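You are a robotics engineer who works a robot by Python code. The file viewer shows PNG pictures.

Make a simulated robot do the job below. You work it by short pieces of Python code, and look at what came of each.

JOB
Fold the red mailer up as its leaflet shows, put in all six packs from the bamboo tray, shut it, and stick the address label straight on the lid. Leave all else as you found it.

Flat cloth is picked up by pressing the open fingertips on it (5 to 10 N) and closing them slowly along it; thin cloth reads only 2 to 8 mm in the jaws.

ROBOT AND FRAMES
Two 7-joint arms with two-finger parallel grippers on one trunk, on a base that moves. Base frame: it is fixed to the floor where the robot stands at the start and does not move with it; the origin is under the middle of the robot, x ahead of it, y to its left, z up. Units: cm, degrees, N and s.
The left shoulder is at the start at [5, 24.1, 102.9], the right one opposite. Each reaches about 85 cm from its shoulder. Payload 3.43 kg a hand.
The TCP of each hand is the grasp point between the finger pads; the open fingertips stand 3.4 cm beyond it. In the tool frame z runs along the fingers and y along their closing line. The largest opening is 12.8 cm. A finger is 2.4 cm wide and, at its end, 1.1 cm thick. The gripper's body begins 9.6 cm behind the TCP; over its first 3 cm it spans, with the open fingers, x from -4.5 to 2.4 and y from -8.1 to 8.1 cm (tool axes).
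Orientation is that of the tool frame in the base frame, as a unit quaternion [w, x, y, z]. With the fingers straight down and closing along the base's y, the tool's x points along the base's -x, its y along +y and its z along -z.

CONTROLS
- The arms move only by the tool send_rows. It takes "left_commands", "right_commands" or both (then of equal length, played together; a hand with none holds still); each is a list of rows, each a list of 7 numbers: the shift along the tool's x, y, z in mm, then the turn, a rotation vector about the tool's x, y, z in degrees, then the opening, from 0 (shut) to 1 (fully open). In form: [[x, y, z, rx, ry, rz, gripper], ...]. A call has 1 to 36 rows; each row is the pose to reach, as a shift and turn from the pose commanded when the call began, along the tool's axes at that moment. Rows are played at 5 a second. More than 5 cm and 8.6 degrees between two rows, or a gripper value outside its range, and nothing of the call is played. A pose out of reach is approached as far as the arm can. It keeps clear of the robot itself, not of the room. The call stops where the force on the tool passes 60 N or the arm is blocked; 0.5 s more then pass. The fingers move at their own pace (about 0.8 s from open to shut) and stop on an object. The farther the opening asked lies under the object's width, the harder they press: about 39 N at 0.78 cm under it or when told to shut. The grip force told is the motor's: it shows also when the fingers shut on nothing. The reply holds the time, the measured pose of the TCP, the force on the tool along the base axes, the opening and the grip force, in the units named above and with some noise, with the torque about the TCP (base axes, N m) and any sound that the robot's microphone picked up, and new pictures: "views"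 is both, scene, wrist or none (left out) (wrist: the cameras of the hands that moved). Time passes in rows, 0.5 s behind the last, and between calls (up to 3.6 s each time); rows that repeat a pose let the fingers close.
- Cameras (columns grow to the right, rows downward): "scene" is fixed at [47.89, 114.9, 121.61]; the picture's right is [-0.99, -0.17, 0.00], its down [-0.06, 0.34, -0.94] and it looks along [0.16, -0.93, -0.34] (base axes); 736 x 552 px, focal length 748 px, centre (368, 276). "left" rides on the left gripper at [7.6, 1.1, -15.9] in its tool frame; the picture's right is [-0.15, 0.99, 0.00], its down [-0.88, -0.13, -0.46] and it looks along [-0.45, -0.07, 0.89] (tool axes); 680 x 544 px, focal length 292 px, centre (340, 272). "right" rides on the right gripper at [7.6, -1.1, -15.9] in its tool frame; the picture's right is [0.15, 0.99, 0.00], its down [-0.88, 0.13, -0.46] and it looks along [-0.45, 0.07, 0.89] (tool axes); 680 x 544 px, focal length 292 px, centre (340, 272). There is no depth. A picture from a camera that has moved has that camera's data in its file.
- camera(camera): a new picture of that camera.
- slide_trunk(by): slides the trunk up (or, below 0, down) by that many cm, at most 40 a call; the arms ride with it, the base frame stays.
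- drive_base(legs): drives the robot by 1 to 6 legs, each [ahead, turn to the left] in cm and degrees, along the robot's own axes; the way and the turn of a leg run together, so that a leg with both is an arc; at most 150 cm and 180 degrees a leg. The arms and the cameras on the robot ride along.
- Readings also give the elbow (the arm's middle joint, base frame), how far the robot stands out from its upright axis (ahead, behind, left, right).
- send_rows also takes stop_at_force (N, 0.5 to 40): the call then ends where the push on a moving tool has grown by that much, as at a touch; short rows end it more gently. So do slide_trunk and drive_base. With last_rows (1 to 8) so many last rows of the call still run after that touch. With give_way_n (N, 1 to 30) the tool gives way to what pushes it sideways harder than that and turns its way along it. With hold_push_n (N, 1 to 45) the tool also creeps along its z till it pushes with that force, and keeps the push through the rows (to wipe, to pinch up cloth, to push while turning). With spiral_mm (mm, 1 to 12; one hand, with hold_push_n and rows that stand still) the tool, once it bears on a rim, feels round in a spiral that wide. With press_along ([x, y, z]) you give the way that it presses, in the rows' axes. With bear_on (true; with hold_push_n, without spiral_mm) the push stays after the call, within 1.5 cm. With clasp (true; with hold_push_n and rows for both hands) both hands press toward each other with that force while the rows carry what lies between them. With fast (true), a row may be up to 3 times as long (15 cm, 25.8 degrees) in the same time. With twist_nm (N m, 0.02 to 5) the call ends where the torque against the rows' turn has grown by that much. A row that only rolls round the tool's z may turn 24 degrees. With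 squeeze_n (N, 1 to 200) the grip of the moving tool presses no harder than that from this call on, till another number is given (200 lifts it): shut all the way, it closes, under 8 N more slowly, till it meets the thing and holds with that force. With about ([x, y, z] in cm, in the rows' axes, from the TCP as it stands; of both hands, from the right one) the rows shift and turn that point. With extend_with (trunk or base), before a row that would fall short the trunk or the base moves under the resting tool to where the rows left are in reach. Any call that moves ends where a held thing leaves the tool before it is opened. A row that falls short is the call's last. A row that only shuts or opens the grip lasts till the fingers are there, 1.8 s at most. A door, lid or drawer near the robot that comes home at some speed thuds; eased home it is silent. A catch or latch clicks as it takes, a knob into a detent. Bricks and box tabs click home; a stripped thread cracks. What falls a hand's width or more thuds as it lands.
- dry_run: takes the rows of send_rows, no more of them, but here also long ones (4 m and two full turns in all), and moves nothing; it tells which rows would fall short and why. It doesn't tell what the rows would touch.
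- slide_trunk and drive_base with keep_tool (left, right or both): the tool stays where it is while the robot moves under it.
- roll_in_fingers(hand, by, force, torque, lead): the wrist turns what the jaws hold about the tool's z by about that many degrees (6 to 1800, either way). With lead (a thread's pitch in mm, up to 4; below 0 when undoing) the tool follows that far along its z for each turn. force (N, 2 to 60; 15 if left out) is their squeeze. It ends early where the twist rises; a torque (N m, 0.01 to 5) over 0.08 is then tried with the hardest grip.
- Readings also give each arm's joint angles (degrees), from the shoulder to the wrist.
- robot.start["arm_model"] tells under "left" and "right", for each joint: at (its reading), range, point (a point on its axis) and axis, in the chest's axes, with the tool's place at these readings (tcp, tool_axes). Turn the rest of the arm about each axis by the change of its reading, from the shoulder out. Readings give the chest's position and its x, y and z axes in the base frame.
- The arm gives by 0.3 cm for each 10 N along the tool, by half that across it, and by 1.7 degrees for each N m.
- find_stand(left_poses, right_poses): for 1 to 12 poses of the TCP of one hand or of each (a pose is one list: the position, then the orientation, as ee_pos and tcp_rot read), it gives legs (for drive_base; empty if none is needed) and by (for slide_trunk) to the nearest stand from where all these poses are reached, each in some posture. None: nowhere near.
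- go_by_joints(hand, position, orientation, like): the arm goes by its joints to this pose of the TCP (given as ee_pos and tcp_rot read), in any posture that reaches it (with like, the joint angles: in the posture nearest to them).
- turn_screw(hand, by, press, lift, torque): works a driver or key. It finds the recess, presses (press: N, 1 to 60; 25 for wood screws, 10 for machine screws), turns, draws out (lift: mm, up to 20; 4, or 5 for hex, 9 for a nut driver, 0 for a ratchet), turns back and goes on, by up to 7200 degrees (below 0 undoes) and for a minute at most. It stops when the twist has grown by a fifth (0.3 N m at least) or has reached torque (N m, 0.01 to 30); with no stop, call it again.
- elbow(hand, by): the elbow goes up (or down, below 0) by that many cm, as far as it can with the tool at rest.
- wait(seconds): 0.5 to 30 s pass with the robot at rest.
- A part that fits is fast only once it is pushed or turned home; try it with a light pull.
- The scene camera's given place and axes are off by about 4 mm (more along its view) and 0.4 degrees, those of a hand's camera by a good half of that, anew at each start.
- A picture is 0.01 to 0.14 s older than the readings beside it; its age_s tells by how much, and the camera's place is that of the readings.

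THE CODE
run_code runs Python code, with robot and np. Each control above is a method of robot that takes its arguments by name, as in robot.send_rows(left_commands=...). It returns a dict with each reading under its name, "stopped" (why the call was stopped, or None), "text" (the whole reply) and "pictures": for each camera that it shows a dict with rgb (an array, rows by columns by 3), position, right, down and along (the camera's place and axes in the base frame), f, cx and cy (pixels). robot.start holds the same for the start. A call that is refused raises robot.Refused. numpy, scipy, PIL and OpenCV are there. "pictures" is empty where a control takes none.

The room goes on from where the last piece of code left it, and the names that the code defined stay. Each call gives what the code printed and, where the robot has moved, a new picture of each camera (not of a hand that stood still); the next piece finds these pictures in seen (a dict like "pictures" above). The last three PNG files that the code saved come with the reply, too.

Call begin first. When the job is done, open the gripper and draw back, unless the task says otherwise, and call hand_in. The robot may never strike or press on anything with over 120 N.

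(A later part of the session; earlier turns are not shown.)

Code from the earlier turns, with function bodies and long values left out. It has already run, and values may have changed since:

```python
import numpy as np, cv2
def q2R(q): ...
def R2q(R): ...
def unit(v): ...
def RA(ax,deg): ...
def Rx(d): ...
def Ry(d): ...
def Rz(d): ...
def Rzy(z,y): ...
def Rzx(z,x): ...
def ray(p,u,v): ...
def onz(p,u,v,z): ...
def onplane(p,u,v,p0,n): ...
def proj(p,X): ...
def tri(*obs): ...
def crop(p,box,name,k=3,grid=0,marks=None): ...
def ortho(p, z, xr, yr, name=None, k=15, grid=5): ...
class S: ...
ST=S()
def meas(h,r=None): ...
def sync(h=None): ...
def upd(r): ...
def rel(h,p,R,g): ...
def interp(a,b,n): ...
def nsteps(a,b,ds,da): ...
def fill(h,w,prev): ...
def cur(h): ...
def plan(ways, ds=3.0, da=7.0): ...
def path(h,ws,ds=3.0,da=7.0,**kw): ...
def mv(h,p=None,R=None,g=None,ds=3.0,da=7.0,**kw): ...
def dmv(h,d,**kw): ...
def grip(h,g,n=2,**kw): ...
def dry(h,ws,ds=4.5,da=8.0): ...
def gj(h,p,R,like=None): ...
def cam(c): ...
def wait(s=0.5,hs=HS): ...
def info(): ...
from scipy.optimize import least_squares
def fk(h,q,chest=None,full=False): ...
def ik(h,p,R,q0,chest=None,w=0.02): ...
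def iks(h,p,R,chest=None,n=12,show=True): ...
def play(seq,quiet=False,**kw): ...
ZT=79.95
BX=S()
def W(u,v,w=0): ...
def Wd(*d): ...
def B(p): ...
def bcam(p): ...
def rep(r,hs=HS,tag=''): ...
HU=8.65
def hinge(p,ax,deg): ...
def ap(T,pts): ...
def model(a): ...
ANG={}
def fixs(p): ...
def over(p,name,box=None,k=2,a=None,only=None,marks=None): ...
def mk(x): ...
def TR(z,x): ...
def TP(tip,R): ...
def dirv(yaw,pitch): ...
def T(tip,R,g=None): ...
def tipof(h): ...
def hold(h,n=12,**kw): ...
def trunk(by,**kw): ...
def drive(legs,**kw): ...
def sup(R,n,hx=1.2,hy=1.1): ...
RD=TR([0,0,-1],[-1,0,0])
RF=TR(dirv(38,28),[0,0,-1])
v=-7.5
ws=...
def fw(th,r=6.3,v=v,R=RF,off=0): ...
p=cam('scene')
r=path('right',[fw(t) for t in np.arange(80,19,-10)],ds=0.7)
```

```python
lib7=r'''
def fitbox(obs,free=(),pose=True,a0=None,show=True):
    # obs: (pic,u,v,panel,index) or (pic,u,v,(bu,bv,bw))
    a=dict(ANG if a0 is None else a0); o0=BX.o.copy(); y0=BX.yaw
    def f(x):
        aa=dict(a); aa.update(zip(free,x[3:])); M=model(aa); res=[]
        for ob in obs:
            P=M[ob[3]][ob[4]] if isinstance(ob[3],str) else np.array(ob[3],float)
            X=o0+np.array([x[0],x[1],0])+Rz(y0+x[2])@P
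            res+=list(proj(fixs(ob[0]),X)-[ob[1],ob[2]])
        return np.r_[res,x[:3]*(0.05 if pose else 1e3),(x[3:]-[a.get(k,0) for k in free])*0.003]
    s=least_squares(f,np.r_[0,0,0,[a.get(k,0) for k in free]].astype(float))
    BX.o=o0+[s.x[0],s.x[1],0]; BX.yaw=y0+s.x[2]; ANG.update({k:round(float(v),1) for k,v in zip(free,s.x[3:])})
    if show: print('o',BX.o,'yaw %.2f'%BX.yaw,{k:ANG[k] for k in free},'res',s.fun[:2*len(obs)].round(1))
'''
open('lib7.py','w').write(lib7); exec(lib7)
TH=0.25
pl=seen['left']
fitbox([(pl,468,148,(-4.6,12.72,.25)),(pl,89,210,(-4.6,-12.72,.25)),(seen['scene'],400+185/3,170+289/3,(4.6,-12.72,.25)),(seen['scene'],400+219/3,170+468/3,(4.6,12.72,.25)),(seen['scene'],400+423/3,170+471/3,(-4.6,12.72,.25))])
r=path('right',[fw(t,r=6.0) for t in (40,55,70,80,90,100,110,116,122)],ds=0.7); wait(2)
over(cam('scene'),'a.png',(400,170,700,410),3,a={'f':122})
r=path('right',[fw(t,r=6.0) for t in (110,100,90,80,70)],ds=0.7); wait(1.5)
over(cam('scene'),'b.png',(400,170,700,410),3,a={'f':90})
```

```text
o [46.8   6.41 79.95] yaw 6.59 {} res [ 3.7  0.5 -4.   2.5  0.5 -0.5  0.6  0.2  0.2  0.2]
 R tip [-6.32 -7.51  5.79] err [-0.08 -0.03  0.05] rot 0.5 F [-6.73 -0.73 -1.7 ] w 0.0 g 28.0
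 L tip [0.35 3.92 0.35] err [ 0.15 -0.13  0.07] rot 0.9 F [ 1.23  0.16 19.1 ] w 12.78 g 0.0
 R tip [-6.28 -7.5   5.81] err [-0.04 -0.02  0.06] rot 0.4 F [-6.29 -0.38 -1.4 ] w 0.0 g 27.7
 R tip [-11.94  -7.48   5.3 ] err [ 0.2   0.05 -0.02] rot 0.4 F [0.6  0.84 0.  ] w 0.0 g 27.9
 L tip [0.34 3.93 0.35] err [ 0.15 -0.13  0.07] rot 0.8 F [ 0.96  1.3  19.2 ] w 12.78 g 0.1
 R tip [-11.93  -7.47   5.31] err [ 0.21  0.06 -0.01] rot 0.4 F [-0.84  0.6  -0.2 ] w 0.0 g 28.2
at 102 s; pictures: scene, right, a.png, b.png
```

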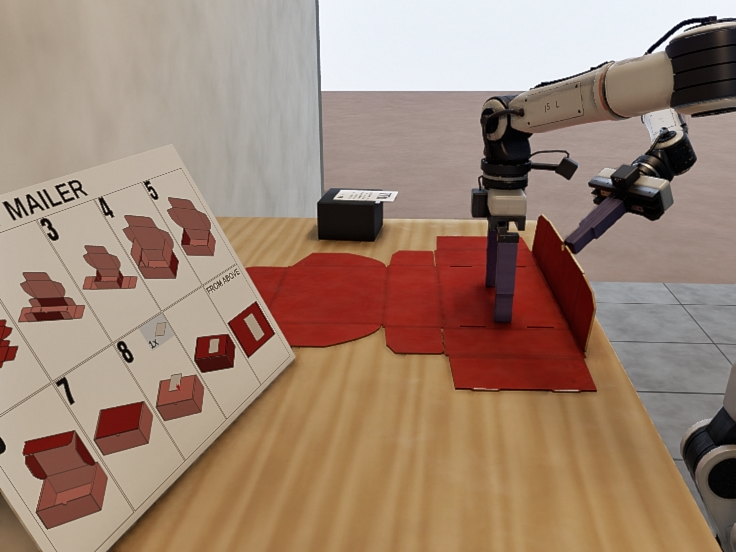

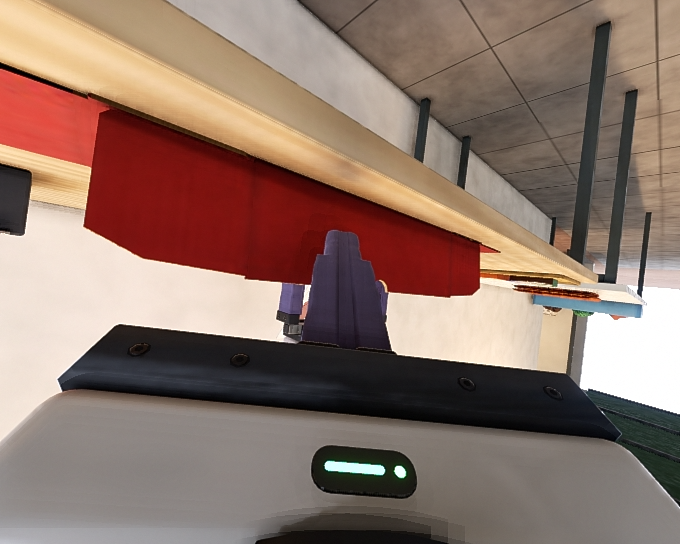

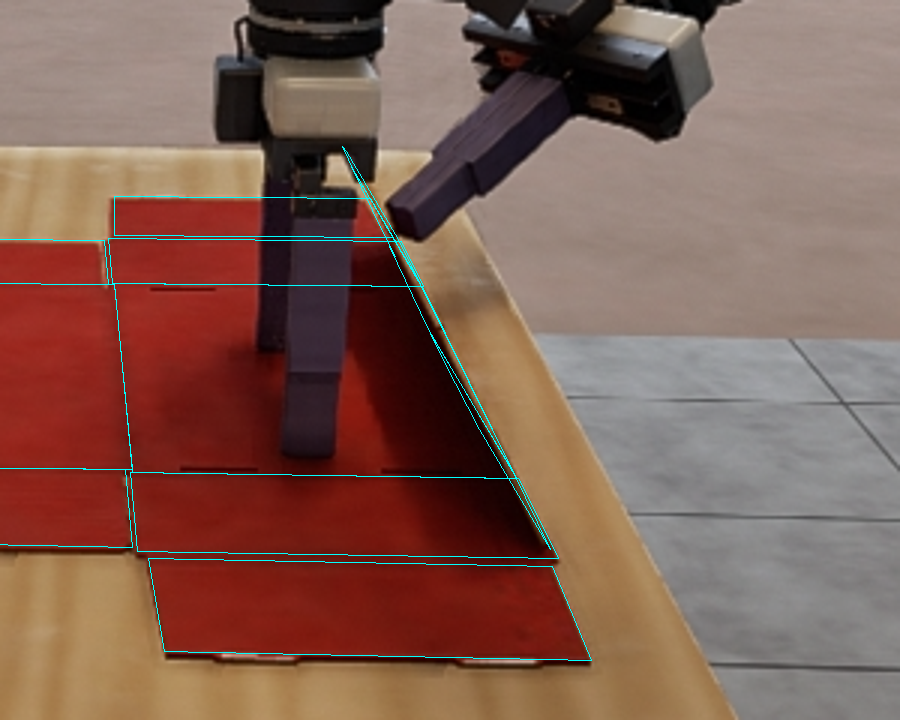

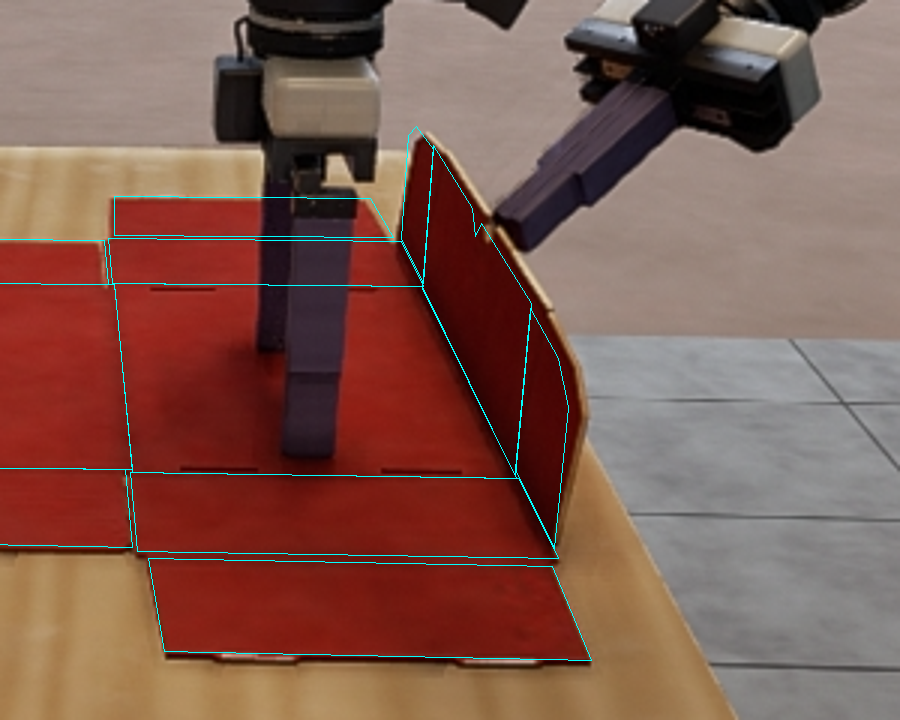

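```python
r=path('right',[fw(t,r=6.0) for t in (90,100,110,118,125)],ds=0.7); wait(1)
r=path('right',[fw(t,r=6.0) for t in (110,100,90,80,70)],ds=0.7)
path('right',[T([-13,-10,9],RF),T([-3,-22,13],RF)])
sync('left'); dmv('left',[0,0,3],ds=1); sync('left')
mv('left',*T([3,12,14],RD))
pl=cam('left'); ps=cam('scene')
over(ps,'a.png',(400,170,700,410),3,a={'f':88}); over(pl,'b.png',(0,0,680,400),2,a={'f':88})
ch=[4.5,1,112,5.1]
for yw in (-90,-82):
    R=TR(dirv(yw,25),[0,0,1]); print('back',yw)
    for tip in ([14.6,11,1.4],[5,11,6.5]): iks('left',TP(tip,R),R,chest=ch); print()
R=TR(dirv(0,53),[-1,0,0]); print('hold'); iks('right',TP([0.5,-1,1],R),R,chest=ch)
R=TR([0,0,-1],[0,-1,0]); print('lift'); iks('right',TP([-9,-4,4],R),R,chest=ch); iks('right',TP([-6,-4,22],R),R,chest=ch);
```

```text
R tip [-6.01 -7.55  5.79] err [-0.03 -0.07  0.14] rot 0.4 F [-5.11 -1.52 -1.4 ] w 0.0 g 28.3
 L tip [0.35 3.92 0.35] err [ 0.15 -0.13  0.07] rot 0.8 F [ 1.03  1.09 20.  ] w 12.78 g 0.0
 R tip [-6.01 -7.55  5.79] err [-0.03 -0.07  0.14] rot 0.4 F [-4.97 -1.24 -1.3 ] w 0.0 g 28.5
 R tip [-11.89  -7.66   5.33] err [ 0.28 -0.13  0.01] rot 0.2 F [-0.44 -0.35  0.2 ] w 0.0 g 28.3
 R tip [ -2.73 -22.1   13.07] err [ 0.28 -0.07  0.05] rot 0.4 F [ 0.21 -0.83  1.1 ] w 0.0 g 28.2
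 L tip [0.06 4.14 2.08] err [-0.28  0.17 -1.27] rot 0.9 F [ 0.02 -0.71 -0.7 ] w 12.8 g 0.0
 L tip [ 2.98 12.02 14.22] err [-0.04  0.01  0.22] rot 0.3 F [0.82 0.11 0.3 ] w 12.8 g 0.1
back -90
  q [  73.   39.  -99.   53.  -17.   67. -106.] margin 48 elbow [ 30.  46. 104.]
  q [ 60.  38. -68.  53. -43.  73. -96.] margin 42 elbow [ 28.  45. 100.]
  q [ 51.  33. -45.  53. -62.  80. -90.] margin 35 elbow [27. 43. 96.]
  q [ 48.  31. -36.  53. 111. -83.  92.] margin 32 elbow [27. 42. 95.]
  q [ 43.  18.  -5.  53.  82. -97.  93.] margin 18 elbow [28. 37. 92.]
  q [  86.   -7.  129.   53.  -66. -105.   42.] margin 10 elbow [ 38.  26. 108.]

  q [ 50.  58. -60.  90. -46.  62. -82.] margin 53 elbow [ 19.  52. 101.]
  q [ 35.  50. -36.  90. 119. -71. 106.] margin 44 elbow [19. 50. 96.]
  q [ 32.  47. -30.  90. -65.  75. -72.] margin 40 elbow [19. 48. 94.]
  q [  86.   59. -111.   90.  -16.   51. -102.] margin 36 elbow [ 22.  53. 110.]
  q [109.  -7. 147.  90. -90. -99.  21.] margin 0 elbow [ 37.  25. 120.]

back -82
  q [ 62.  46. -78.  66. -34.  57. -93.] margin 58 elbow [ 26.  48. 102.]
  q [ 52.  44. -60.  66. -49.  62. -87.] margin 53 elbow [25. 47. 98.]
  q [ 44.  39. -43.  66. -63.  68. -82.] margin 47 elbow [24. 45. 95.]
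  q [ 39.  34. -30.  66. 107. -75. 101.] margin 40 elbow [24. 43. 93.]
  q [ 35.  24. -11.  66.  90. -86. 102.] margin 29 elbow [24. 39. 90.]
  q [  35.    9.   12.   66.   67. -100.   99.] margin 15 elbow [26. 33. 88.]
  q [  91.   -9.  135.   66.  -67. -100.   38.] margin 12 elbow [ 38.  25. 111.]
  q [  93.   38. -140.   66. -157.  -54.   56.] margin 7 elbow [ 31.  46. 112.]

  q [ 27.  52. -30.  99. -65.  63. -67.] margin 45 elbow [16. 50. 95.]
  q [ 41.  61. -52.  99. -51.  52. -74.] margin 45 elbow [ 17.  53. 101.]
  q [ 28.  53. -31.  99. 115. -62. 113.] margin 45 elbow [16. 50. 95.]
  q [  82.   65. -106.   99.  -20.   41.  -96.] margin 41 elbow [ 20.  54. 109.]
  q [ 19.  36.  -9.  99.  98. -80. 118.] margin 35 elbow [16. 44. 89.]
  q [ 111.   54. -147.   99. -163.  -41.   56.] margin 0 elbow [ 24.  51. 117.]
  q [111.  -9. 147.  99. -84. -97.  19.] margin 0 elbow [ 37.  24. 121.]

hold
  q [  98.    6. -116.  120. -129.   82.  -58.] margin 24 elbow [ 42. -21. 116.]
  q [  87.   10. -107.  120.   44.  -91.  114.] margin 24 elbow [ 43. -23. 110.]
  q [  17.   -6.  -51.  120.  -19. -110.   41.] margin 5 elbow [ 21. -17.  83.]
lift
  q [  99.   19. -101.  116.   94.  -80.    4.] margin 28 elbow [ 42. -28. 116.]
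  q [121.  18. -93. 101. 120. -91.  -9.] margin 24 elbow [ 38. -28. 127.]
  q [ 138.   15. -113.  101.  -45.   77.  160.] margin 12 elbow [ 33. -27. 134.]
at 112 s; pictures: scene, right, left, a.png, b.png
```

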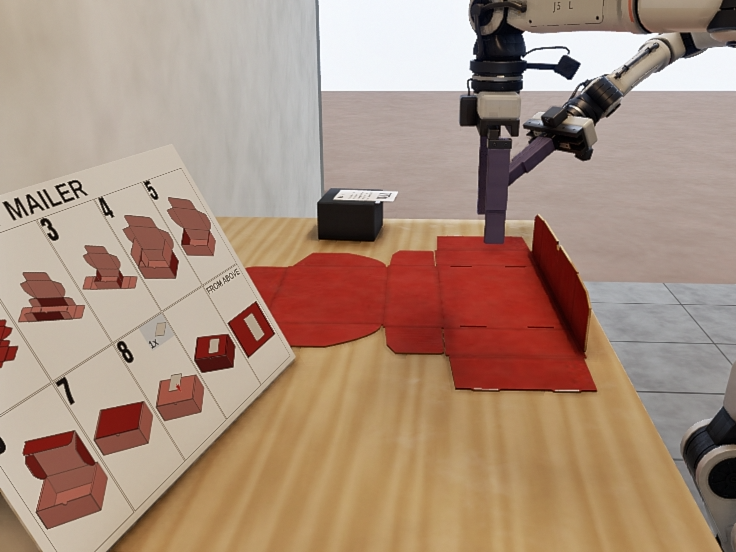

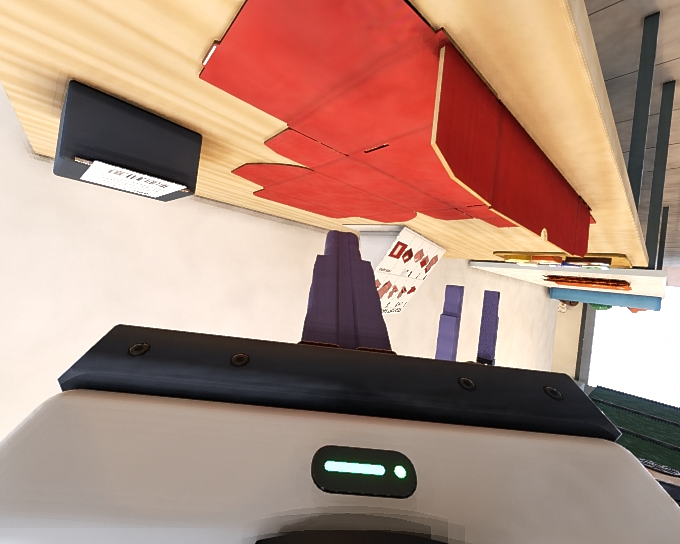

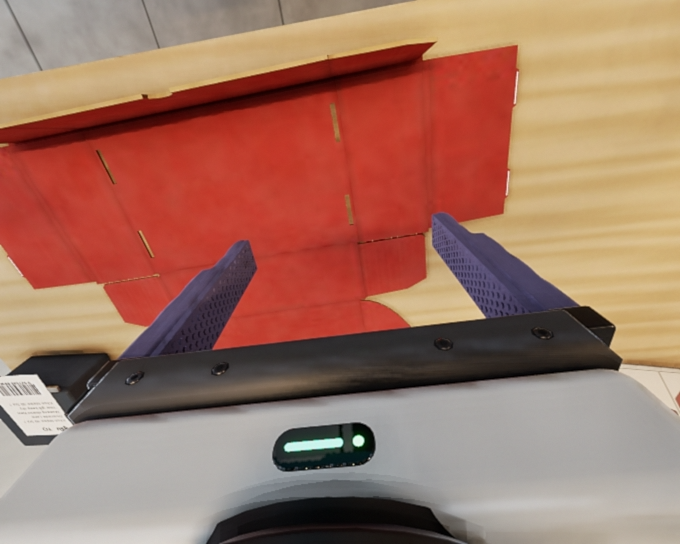

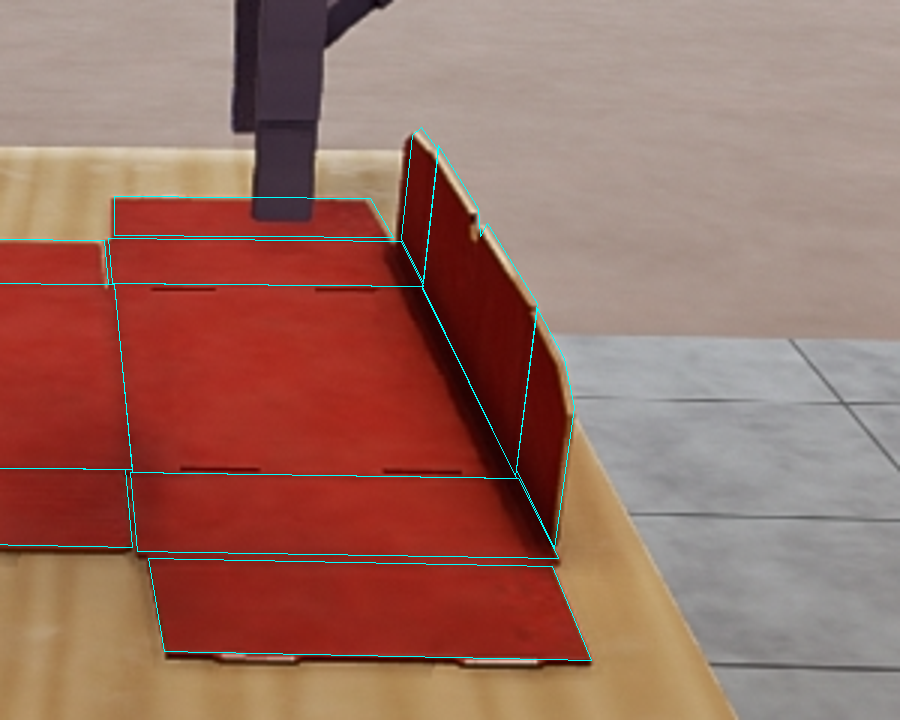

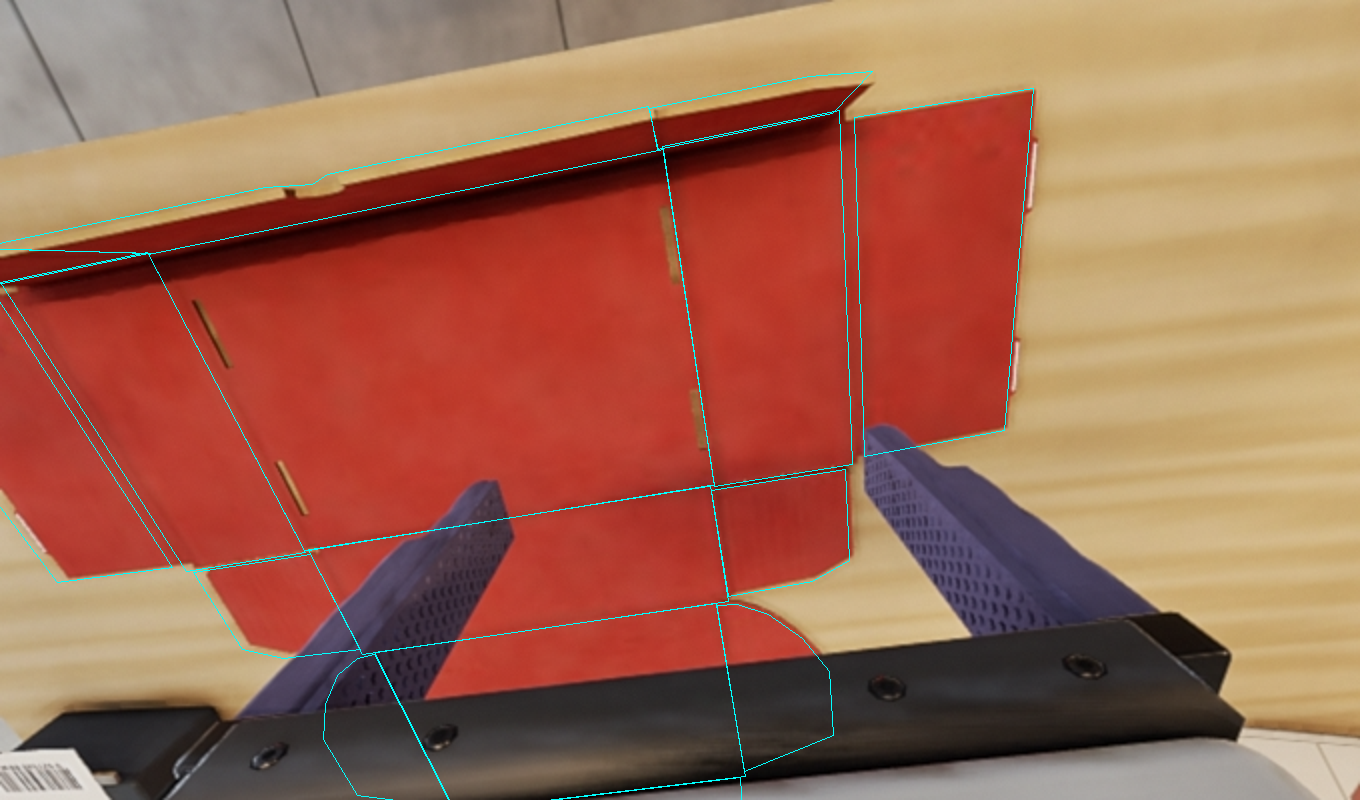

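```python
ANG['f']=90
mv('left',*T([3,28,18],RD))
RL=TR([0,0,-1],[0,-1,0])
path('right',[T([0,-22,18],TR(dirv(20,70),[-1,-0.3,0]),0.4)])
drive([[7,0]]); trunk(-5)
RB=TR(dirv(-86,25),[0,0,1])
gj('left',TP([10,26,12],RB),RB,like=[55,55,-70,70,-40,60,-90])
gj('right',TP([-8.8,-4,15],RL),RL,like=[99,19,-101,110,94,-80,4])
info()
```

```text
L tip [ 3.14 27.74 18.08] err [ 0.16 -0.23  0.08] rot 0.3 F [-0.04  0.51 -0.2 ] w 12.8 g 0.1
 R tip [  0.01 -22.06  17.99] err [ 0.   -0.07 -0.01] rot 0.4 F [ 0.56 -0.37  0.1 ] w 5.13 g 0.1
 L tip [10.22 27.8  18.  ] err [ 7.18  0.63 -0.  ] rot 0.3 F [ 0.1  -0.01 -0.5 ] w 12.8 g 0.0
 R tip [  7.15 -22.34  18.05] err [7.13 0.47 0.05] rot 0.4 F [ 0.15  0.39 -0.1 ] w 5.13 g 0.1
[0.56, 0.61, 5.1]
 L tip [10.2  27.8  13.05] err [-0.02  0.   -4.95] rot 0.1 F [ 0.03  0.3  -0.4 ] w 12.8 g 0.1
 R tip [  7.14 -22.34  12.92] err [-0.01  0.   -5.13] rot 0.0 F [-0.1   0.01 -0.2 ] w 5.13 g 0.0
 L tip [10.09 26.05 12.07] err [0.08 0.06 0.06] rot 0.1 F [ 0.54  0.34 -0.6 ] w 12.8 g 0.0
   joints [76.3, 54.4, -87.1, 49.6, -25.1, 84.7, -100.2] elbow [20.67, 50.4, 109.16]
 R tip [-8.68 -4.07 15.03] err [ 0.13 -0.05  0.03] rot 0.3 F [ 1.05 -0.52 -1.  ] w 5.13 g 0.0
   joints [105.1, 18.4, -91.5, 105.6, 104.7, -89.6, -4.8] elbow [37.58, -28.48, 121.85]
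clock 125.4
left_joint angles [76.1, 54.2, -87.1, 49.4, -25.0, 84.6, -100.5]
left_elbow [20.72, 50.39, 109.32]
right_joint angles [105.1, 18.4, -91.5, 105.6, 104.7, -89.6, -4.8]
right_elbow [37.58, -28.48, 121.85]
trunk travel left (down, up) [-31.1, 9.0]
robot x, y, heading [0.6, 0.62, 5.1]
chest position [0.99, 0.28, 114.07]
stands out [63.4, 28.0, 57.6, 37.1]
at 125 s; pictures: scene, right, left
```

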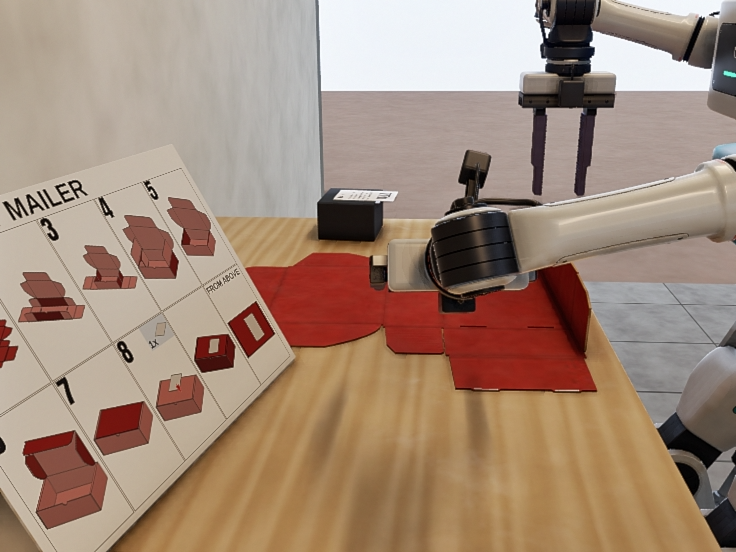

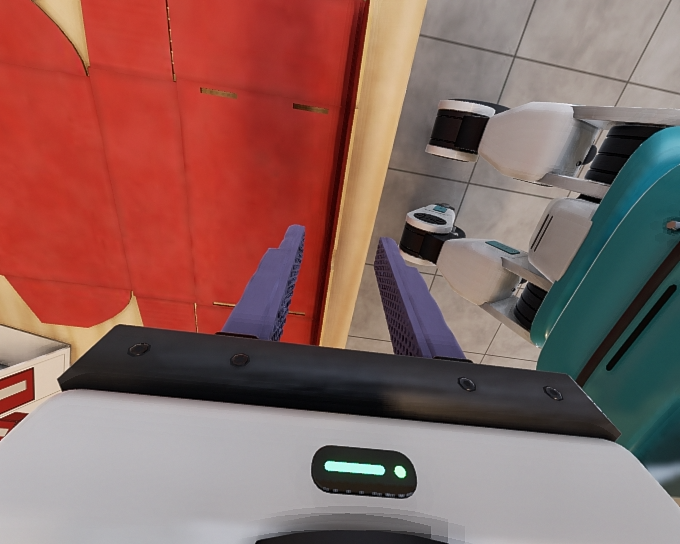

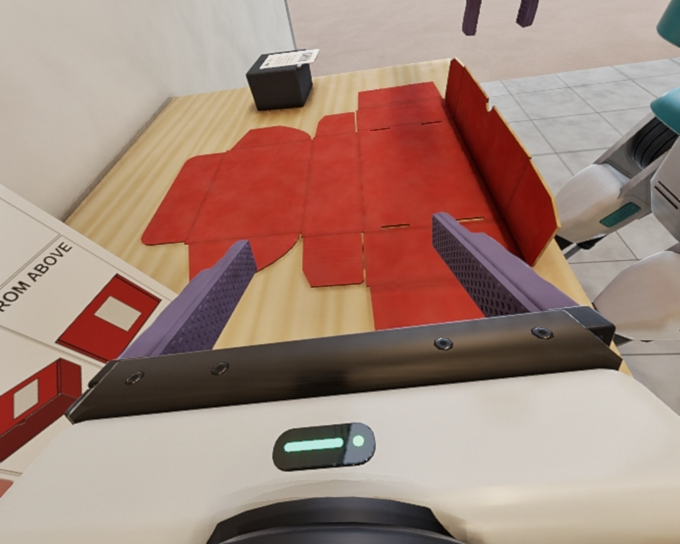

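```python
mv('left',*T([14,33,8],RB),g=0) if False else mv('left',TP([14,33,8],RB),RB,0)
mv('right',*T([-8.8,-3.5,10],RL))
mv('right',*T([-8.8,-3.5,3.5],RL),ds=1.5)
grip('right',0,4)
def liftpose(t):
    a=np.radians(23*t); Rr=Rz(BX.yaw)@Ry(14*t)@Rz(-BX.yaw)
    hinge_=np.array([41.4-49.9*np.cos(a)-0.3*t,-3.5,50*np.sin(a)])
    return T(hinge_+Ry(14*t)@np.array([-0.3,0,3.5]),Rr@RL)
r=path('right',[liftpose(t) for t in np.linspace(0.1,1,10)],ds=1.0)
wait(1)
```

```text
L tip [12.12 29.78  9.79] err [-1.49 -3.42  1.8 ] rot 0.3 F [ 0.67 -0.28  0.1 ] w 0.0 g 27.3
   !! left hand out of reach, approached as far as the arm can: row 2 (row 2: the arm is stretched; short by 0.9 cm and 0.0 degrees)
 R tip [-8.74 -3.59  9.82] err [ 0.08 -0.08 -0.18] rot 0.1 F [ 0.29 -0.94 -0.9 ] w 5.13 g 0.1
 R tip [-8.75 -3.54  3.34] err [ 0.06 -0.03 -0.16] rot 0.1 F [ 0.43 -0.65 -0.3 ] w 5.13 g 0.1
 R tip [-8.73 -3.53  3.35] err [ 0.08 -0.02 -0.15] rot 0.1 F [-1.22 -0.06 -0.4 ] w 0.23 g 38.7
 R tip [-4.18 -3.58 23.03] err [ 0.09 -0.05  0.03] rot 0.4 F [ 0.26  0.47 -1.5 ] w 0.25 g 38.9
 L tip [12.15 29.81  9.85] err [0.01 0.03 0.06] rot 0.2 F [-0.27 -0.57  0.5 ] w 0.0 g 28.1
 R tip [-4.2  -3.59 23.01] err [ 0.08 -0.07  0.01] rot 0.3 F [-0.78 -0.62 -0.6 ] w 0.25 g 39.4
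at 138 s; pictures: scene, right, left
```

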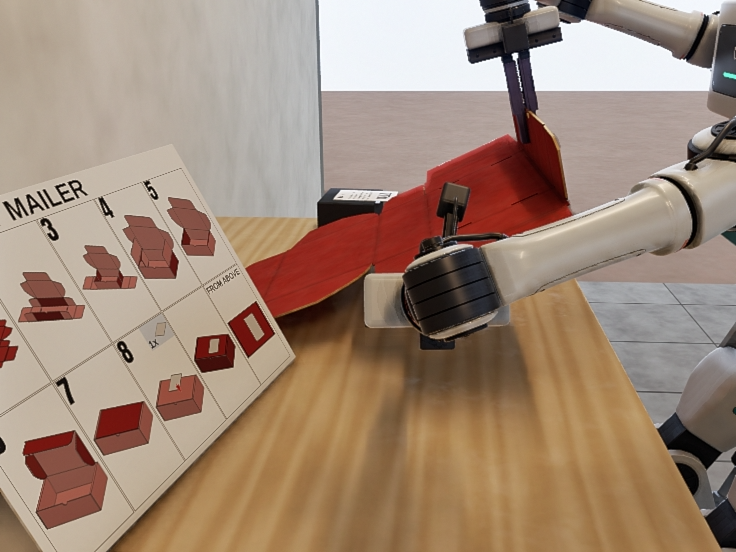

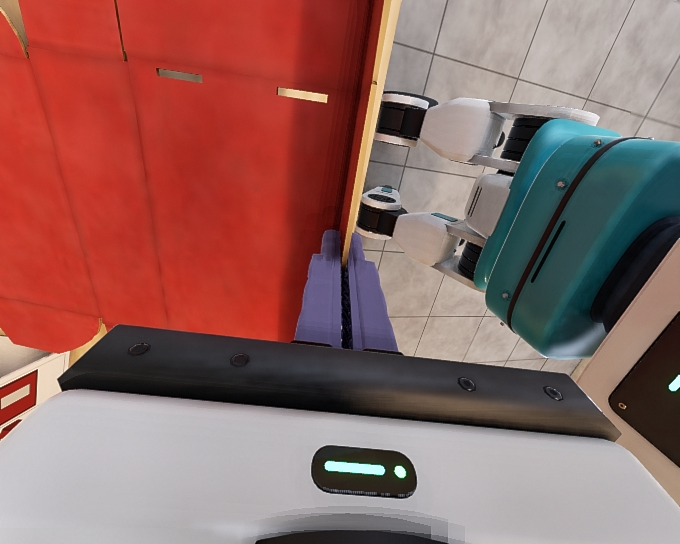

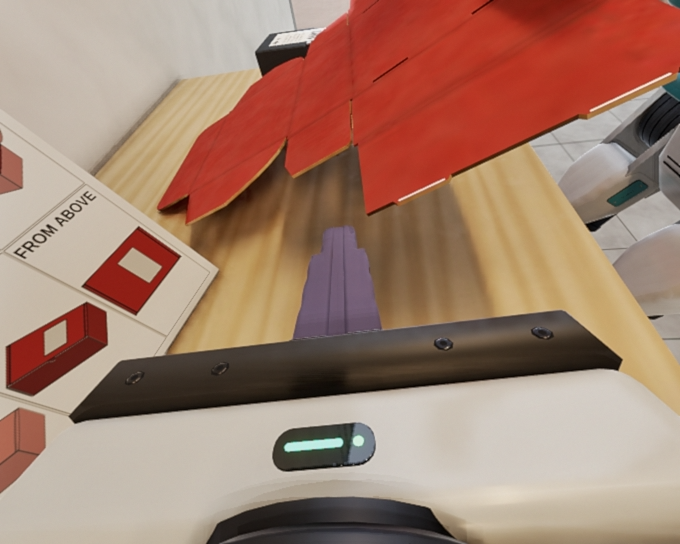

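```python
path('left',[T([14.5,28,7],RB)],ds=1)
drive([[5,0]],keep_tool='both')
info()
RB=TR(dirv(-77,23),[0,0,1])
ws=[T([17,25,4],RB),T([18.5,18,1.8],RB),T([20.3,10,1.6],RB)]
dry('left',ws)
p=cam('left')
```

```text
L tip [12.26 29.65  9.66] err [-2.42  1.38  2.66] rot 0.2 F [-0.05  0.41  0.5 ] w 0.0 g 27.7
   !! left hand out of reach, approached as far as the arm can: row 1 (row 1: the arm is stretched; short by 0.7 cm and 0.0 degrees)
 L tip [12.27 29.77  9.62] err [-0.01  0.12 -0.04] rot 0.0 F [0.72 0.12 0.3 ] w 0.0 g 27.7
 R tip [-4.23 -3.61 23.08] err [ 0.05 -0.09  0.08] rot 0.4 F [-0.01 -0.1  -1.  ] w 0.25 g 38.9
   !! cut short: leg 1
[1.13, 0.31, 5.1]
clock 139.5
left_joint angles [75.4, 32.4, -87.1, 1.1, -27.0, 107.8, -113.6]
left_elbow [29.08, 41.68, 107.03]
right_joint angles [108.2, 9.9, -88.3, 73.8, 118.8, -105.4, -23.5]
right_elbow [37.87, -24.01, 123.84]
trunk travel left (down, up) [-31.2, 8.9]
robot x, y, heading [1.13, 0.31, 5.1]
chest position [1.11, 0.23, 113.99]
stands out [62.9, 28.0, 61.5, 33.5]
every row is in reach
at 139 s; pictures: scene
```

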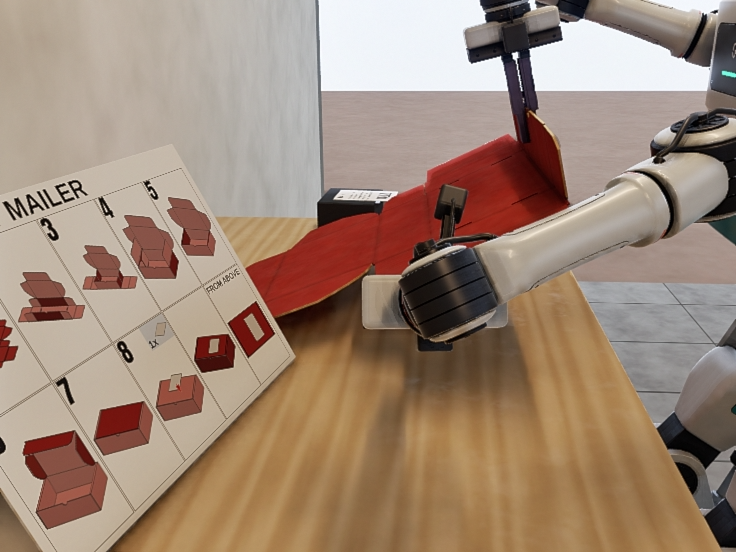

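```python
r=path('left',[T([13.5,28,6.5],TR(dirv(-79,23),[0,0,1])),T([16,22,3],RB)],ds=1)
info()
if not r['bad']:
    drive([[5,0]],keep_tool='both'); trunk(-3,keep_tool='both'); info()
RB=TR(dirv(-82,23),[0,0,1])
ws=[T([19.5,18,1.8],RB),T([21,10,1.6],RB)]
dry('left',ws)
```

```text
L tip [16.09 22.07  3.12] err [0.11 0.09 0.11] rot 0.5 F [ 0.03 -0.61 -0.5 ] w 0.0 g 28.3
clock 142.2
left_joint angles [65.6, 39.5, -82.9, 31.6, -22.7, 77.6, -106.8]
left_elbow [25.21, 44.89, 104.19]
right_joint angles [108.1, 10.0, -88.4, 74.0, 118.7, -105.3, -23.4]
right_elbow [37.87, -24.01, 123.84]
trunk travel left (down, up) [-31.2, 8.9]
robot x, y, heading [1.13, 0.31, 5.1]
chest position [1.2, 0.44, 114.25]
stands out [65.1, 28.0, 53.7, 33.6]
 L tip [15.78 22.15  2.95] err [-0.24  0.12 -0.05] rot 0.2 F [-0.78 -0.62  0.5 ] w 0.0 g 28.1
 R tip [-4.42 -3.51 23.12] err [-0.2   0.08  0.04] rot 0.0 F [-0.73  0.69 -0.6 ] w 0.25 g 38.7
[5.91, 1.05, 5.0]
 L tip [15.81 22.14  2.97] err [0.04 0.   0.03] rot 0.1 F [-0.28  0.23 -0.4 ] w 0.0 g 28.4
 R tip [-4.41 -3.48 23.14] err [0.   0.02 0.02] rot 0.1 F [-0.61 -0.03 -0.7 ] w 0.25 g 39.1
clock 145.1
left_joint angles [64.3, 56.9, -82.5, 61.9, -23.1, 65.4, -100.9]
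left_elbow [23.45, 51.68, 103.31]
right_joint angles [111.1, 12.9, -84.6, 84.2, 123.3, -105.6, -14.1]
right_elbow [42.26, -25.05, 122.69]
trunk travel left (down, up) [-28.3, 11.8]
robot x, y, heading [5.92, 1.05, 5.0]
chest position [6.16, 0.75, 111.36]
stands out [60.0, 28.0, 55.1, 35.1]
every row is in reach
at 145 s; pictures: scene, left
```

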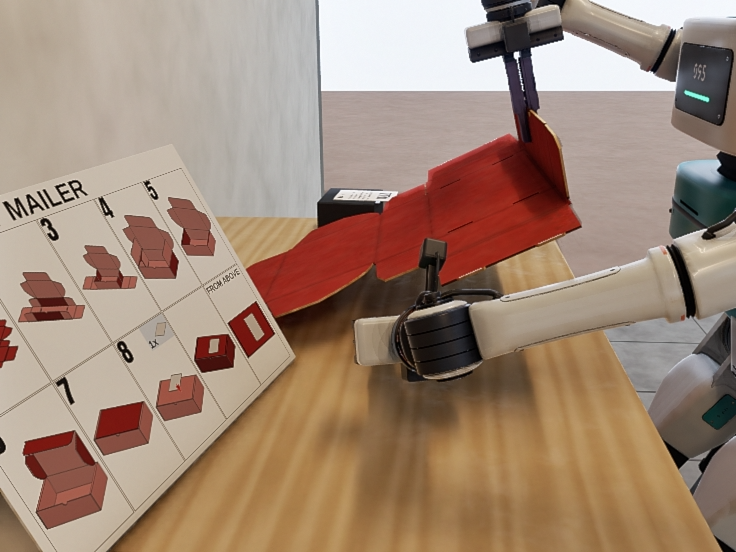

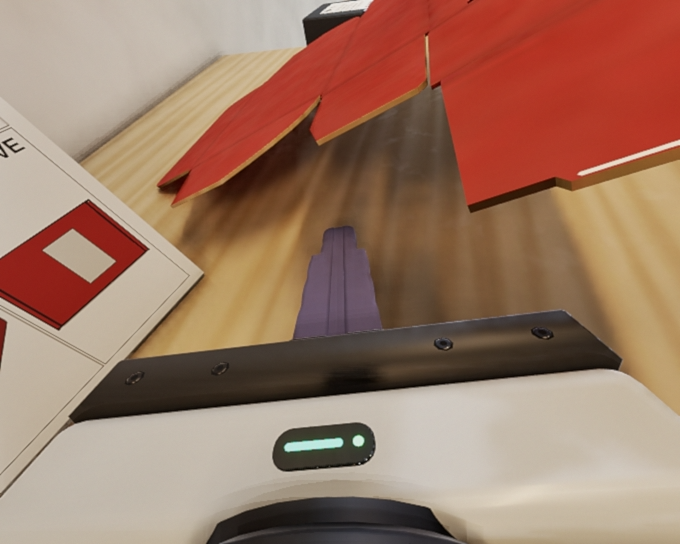

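```python
print('leaflet corner',B(onz(seen['left'],203,273,ZT+0.3)))
RB=TR(dirv(-86,23),[0,0,1])
ws=[T([18.5,18,1.8],RB),T([19.7,11,1.6],RB)]
r=path('left',ws,ds=0.8,stop_at_force=5)
if not r['bad']:
    r=path('right',[liftpose(t) for t in np.linspace(0.9,0.3,7)],ds=1.0)
    wait(1)
```

```text
leaflet corner [27.87 23.03  0.3 ]
 L tip [19.79 10.93  1.61] err [ 0.09 -0.06 -0.01] rot 0.3 F [-0.27 -0.57  0.3 ] w 0.0 g 28.4
 R tip [-8.17 -3.65  9.5 ] err [ 0.11 -0.14 -0.02] rot 0.2 F [ 0.8 -0.9  0.1] w 0.25 g 38.5
 L tip [19.84 10.97  1.56] err [ 0.13 -0.01 -0.06] rot 0.4 F [-0.99  1.02 -0.6 ] w 0.0 g 27.8
 R tip [-8.18 -3.65  9.51] err [ 0.11 -0.14 -0.01] rot 0.1 F [ 0.36 -1.25  0.  ] w 0.25 g 39.0
at 156 s; pictures: scene, right, left
```

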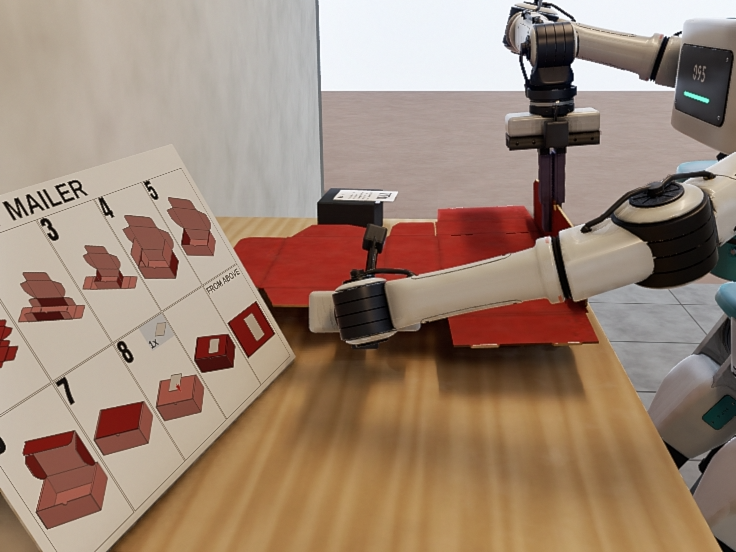

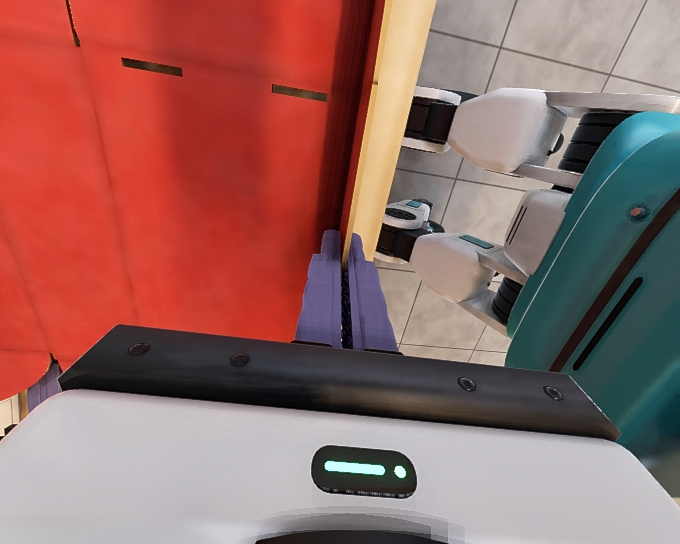

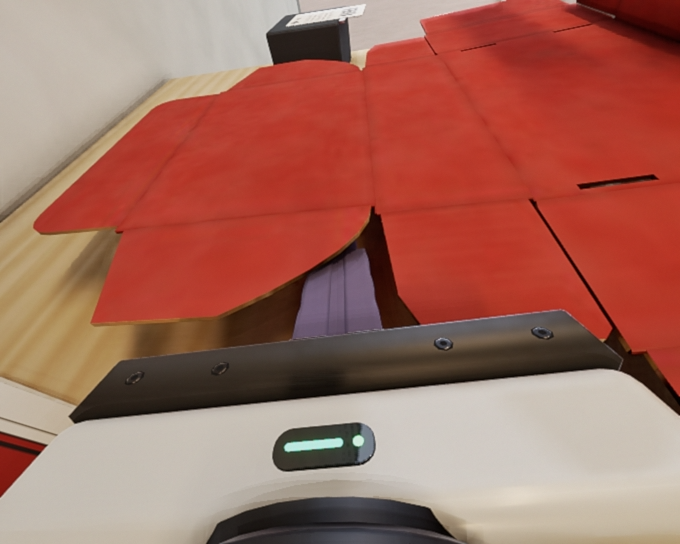

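```python
R0=Rz(BX.yaw)@Ry(-3)@Rz(-BX.yaw)@RL
r=path('right',[T([-8.8,-3.5,3.7],R0)],ds=0.6,stop_at_force=6)
wait(1)
grip('right',0.3,3)
dmv('right',[0,0,9],ds=1.5)
RH=TR(dirv(5,54),[-1,0,0])
dry('right',[T([-2,-3,14],TR(dirv(20,75),[-0.7,-0.7,0]),1),T([1,-3,12],RH,1),T([0.5,-2,1],RH,1)])
```

```text
R tip [-8.79 -3.56  3.75] err [ 0.04 -0.07  0.05] rot 0.5 F [-0.43 -0.25  0.4 ] w 0.25 g 39.2
 L tip [19.84 10.98  1.57] err [ 0.13  0.   -0.05] rot 0.4 F [-0.13  1.52 -0.8 ] w 0.0 g 28.1
 R tip [-8.79 -3.56  3.77] err [ 0.04 -0.07  0.07] rot 0.5 F [-0.5  -1.75  0.6 ] w 0.25 g 38.9
 R tip [-8.77 -3.55  3.78] err [ 0.02 -0.07  0.07] rot 0.3 F [ 0.13  0.29 -1.2 ] w 3.85 g 0.1
 R tip [-8.79 -3.55 12.74] err [ 0.01 -0.07  0.03] rot 0.3 F [ 0.24 -0.53  0.2 ] w 3.85 g 0.2
every row is in reach
at 163 s; pictures: scene, right
```

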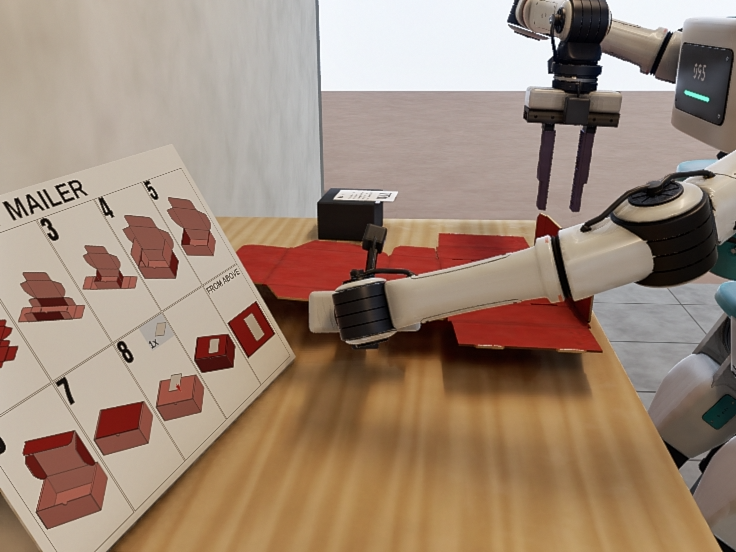

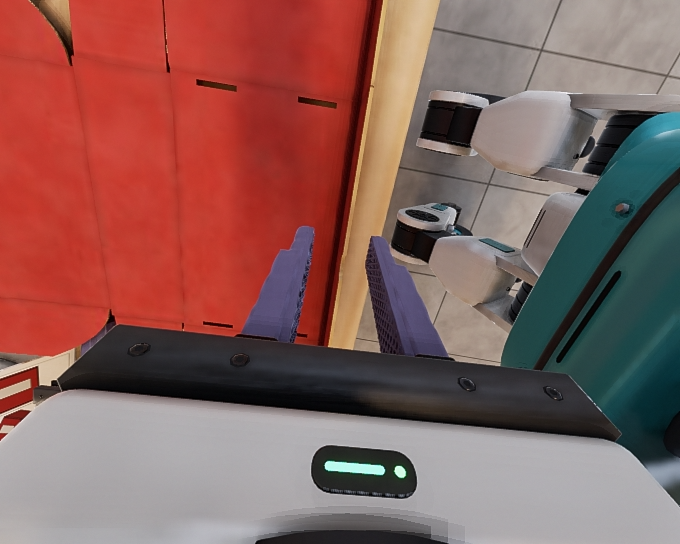

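```python
RH=TR(dirv(0,55),[-1,0,0])
r=path('right',[T([-2,-3,14],TR(dirv(20,75),[-0.7,-0.7,0]),1),T([1,-2,12],RH,1),T([0.8,-1.5,5],RH,1)],ds=2)
if not r['bad']:
    r=path('right',[T([0.8,-1.5,0.3],RH,1)],ds=0.4,stop_at_force=10)
    Rc=ST.cmd['right'][1]
    hold('right',20,press_along=[float(x) for x in Rc.T@np.array([0,0,-1])])
    wait(1); info()
pr=cam('right'); pl=cam('left'); ANG.update(b=15,lid=-5)
over(pr,'a.png',(0,0,680,400),2); over(pl,'b.png',(0,0,680,400),2)
```

```text
R tip [ 0.78 -1.46  4.86] err [-0.03  0.05 -0.15] rot 0.3 F [0.63 0.23 0.5 ] w 12.8 g 0.1
 R tip [ 0.96 -1.59  1.74] err [ 0.15 -0.07  1.42] rot 0.5 F [-0.66 -2.24  5.  ] w 12.79 g 0.0
   !! stopped in row 12 (right hand): the force on the tool changed by as much as was asked; the commanded pose now lies on the row's line, as far along as the tool got
 R tip [ 1.02 -1.57  1.04] err [ 0.03  0.03 -0.72] rot 0.7 F [ 0.67 -2.9  19.9 ] w 12.79 g 0.1
 L tip [19.71 10.83  1.5 ] err [ 0.01 -0.16 -0.12] rot 0.5 F [-1.33 -0.15 -3.9 ] w 0.0 g 28.2
 R tip [ 1.02 -1.57  1.04] err [0. 0. 0.] rot 0.0 F [ 1.   -0.92 19.8 ] w 12.79 g 0.0
clock 172.5
left_joint angles [67.2, 35.0, -82.4, 43.1, -27.3, 71.0, -101.6]
left_elbow [31.77, 43.77, 101.21]
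right_joint angles [100.0, 5.8, -114.4, 121.4, 53.5, -82.4, 122.9]
right_elbow [43.85, -21.23, 115.88]
trunk travel left (down, up) [-28.2, 11.9]
robot x, y, heading [5.92, 1.05, 5.0]
chest position [5.95, 0.78, 110.99]
stands out [65.9, 28.0, 46.4, 32.5]
at 173 s; pictures: scene, right, a.png, b.png
```

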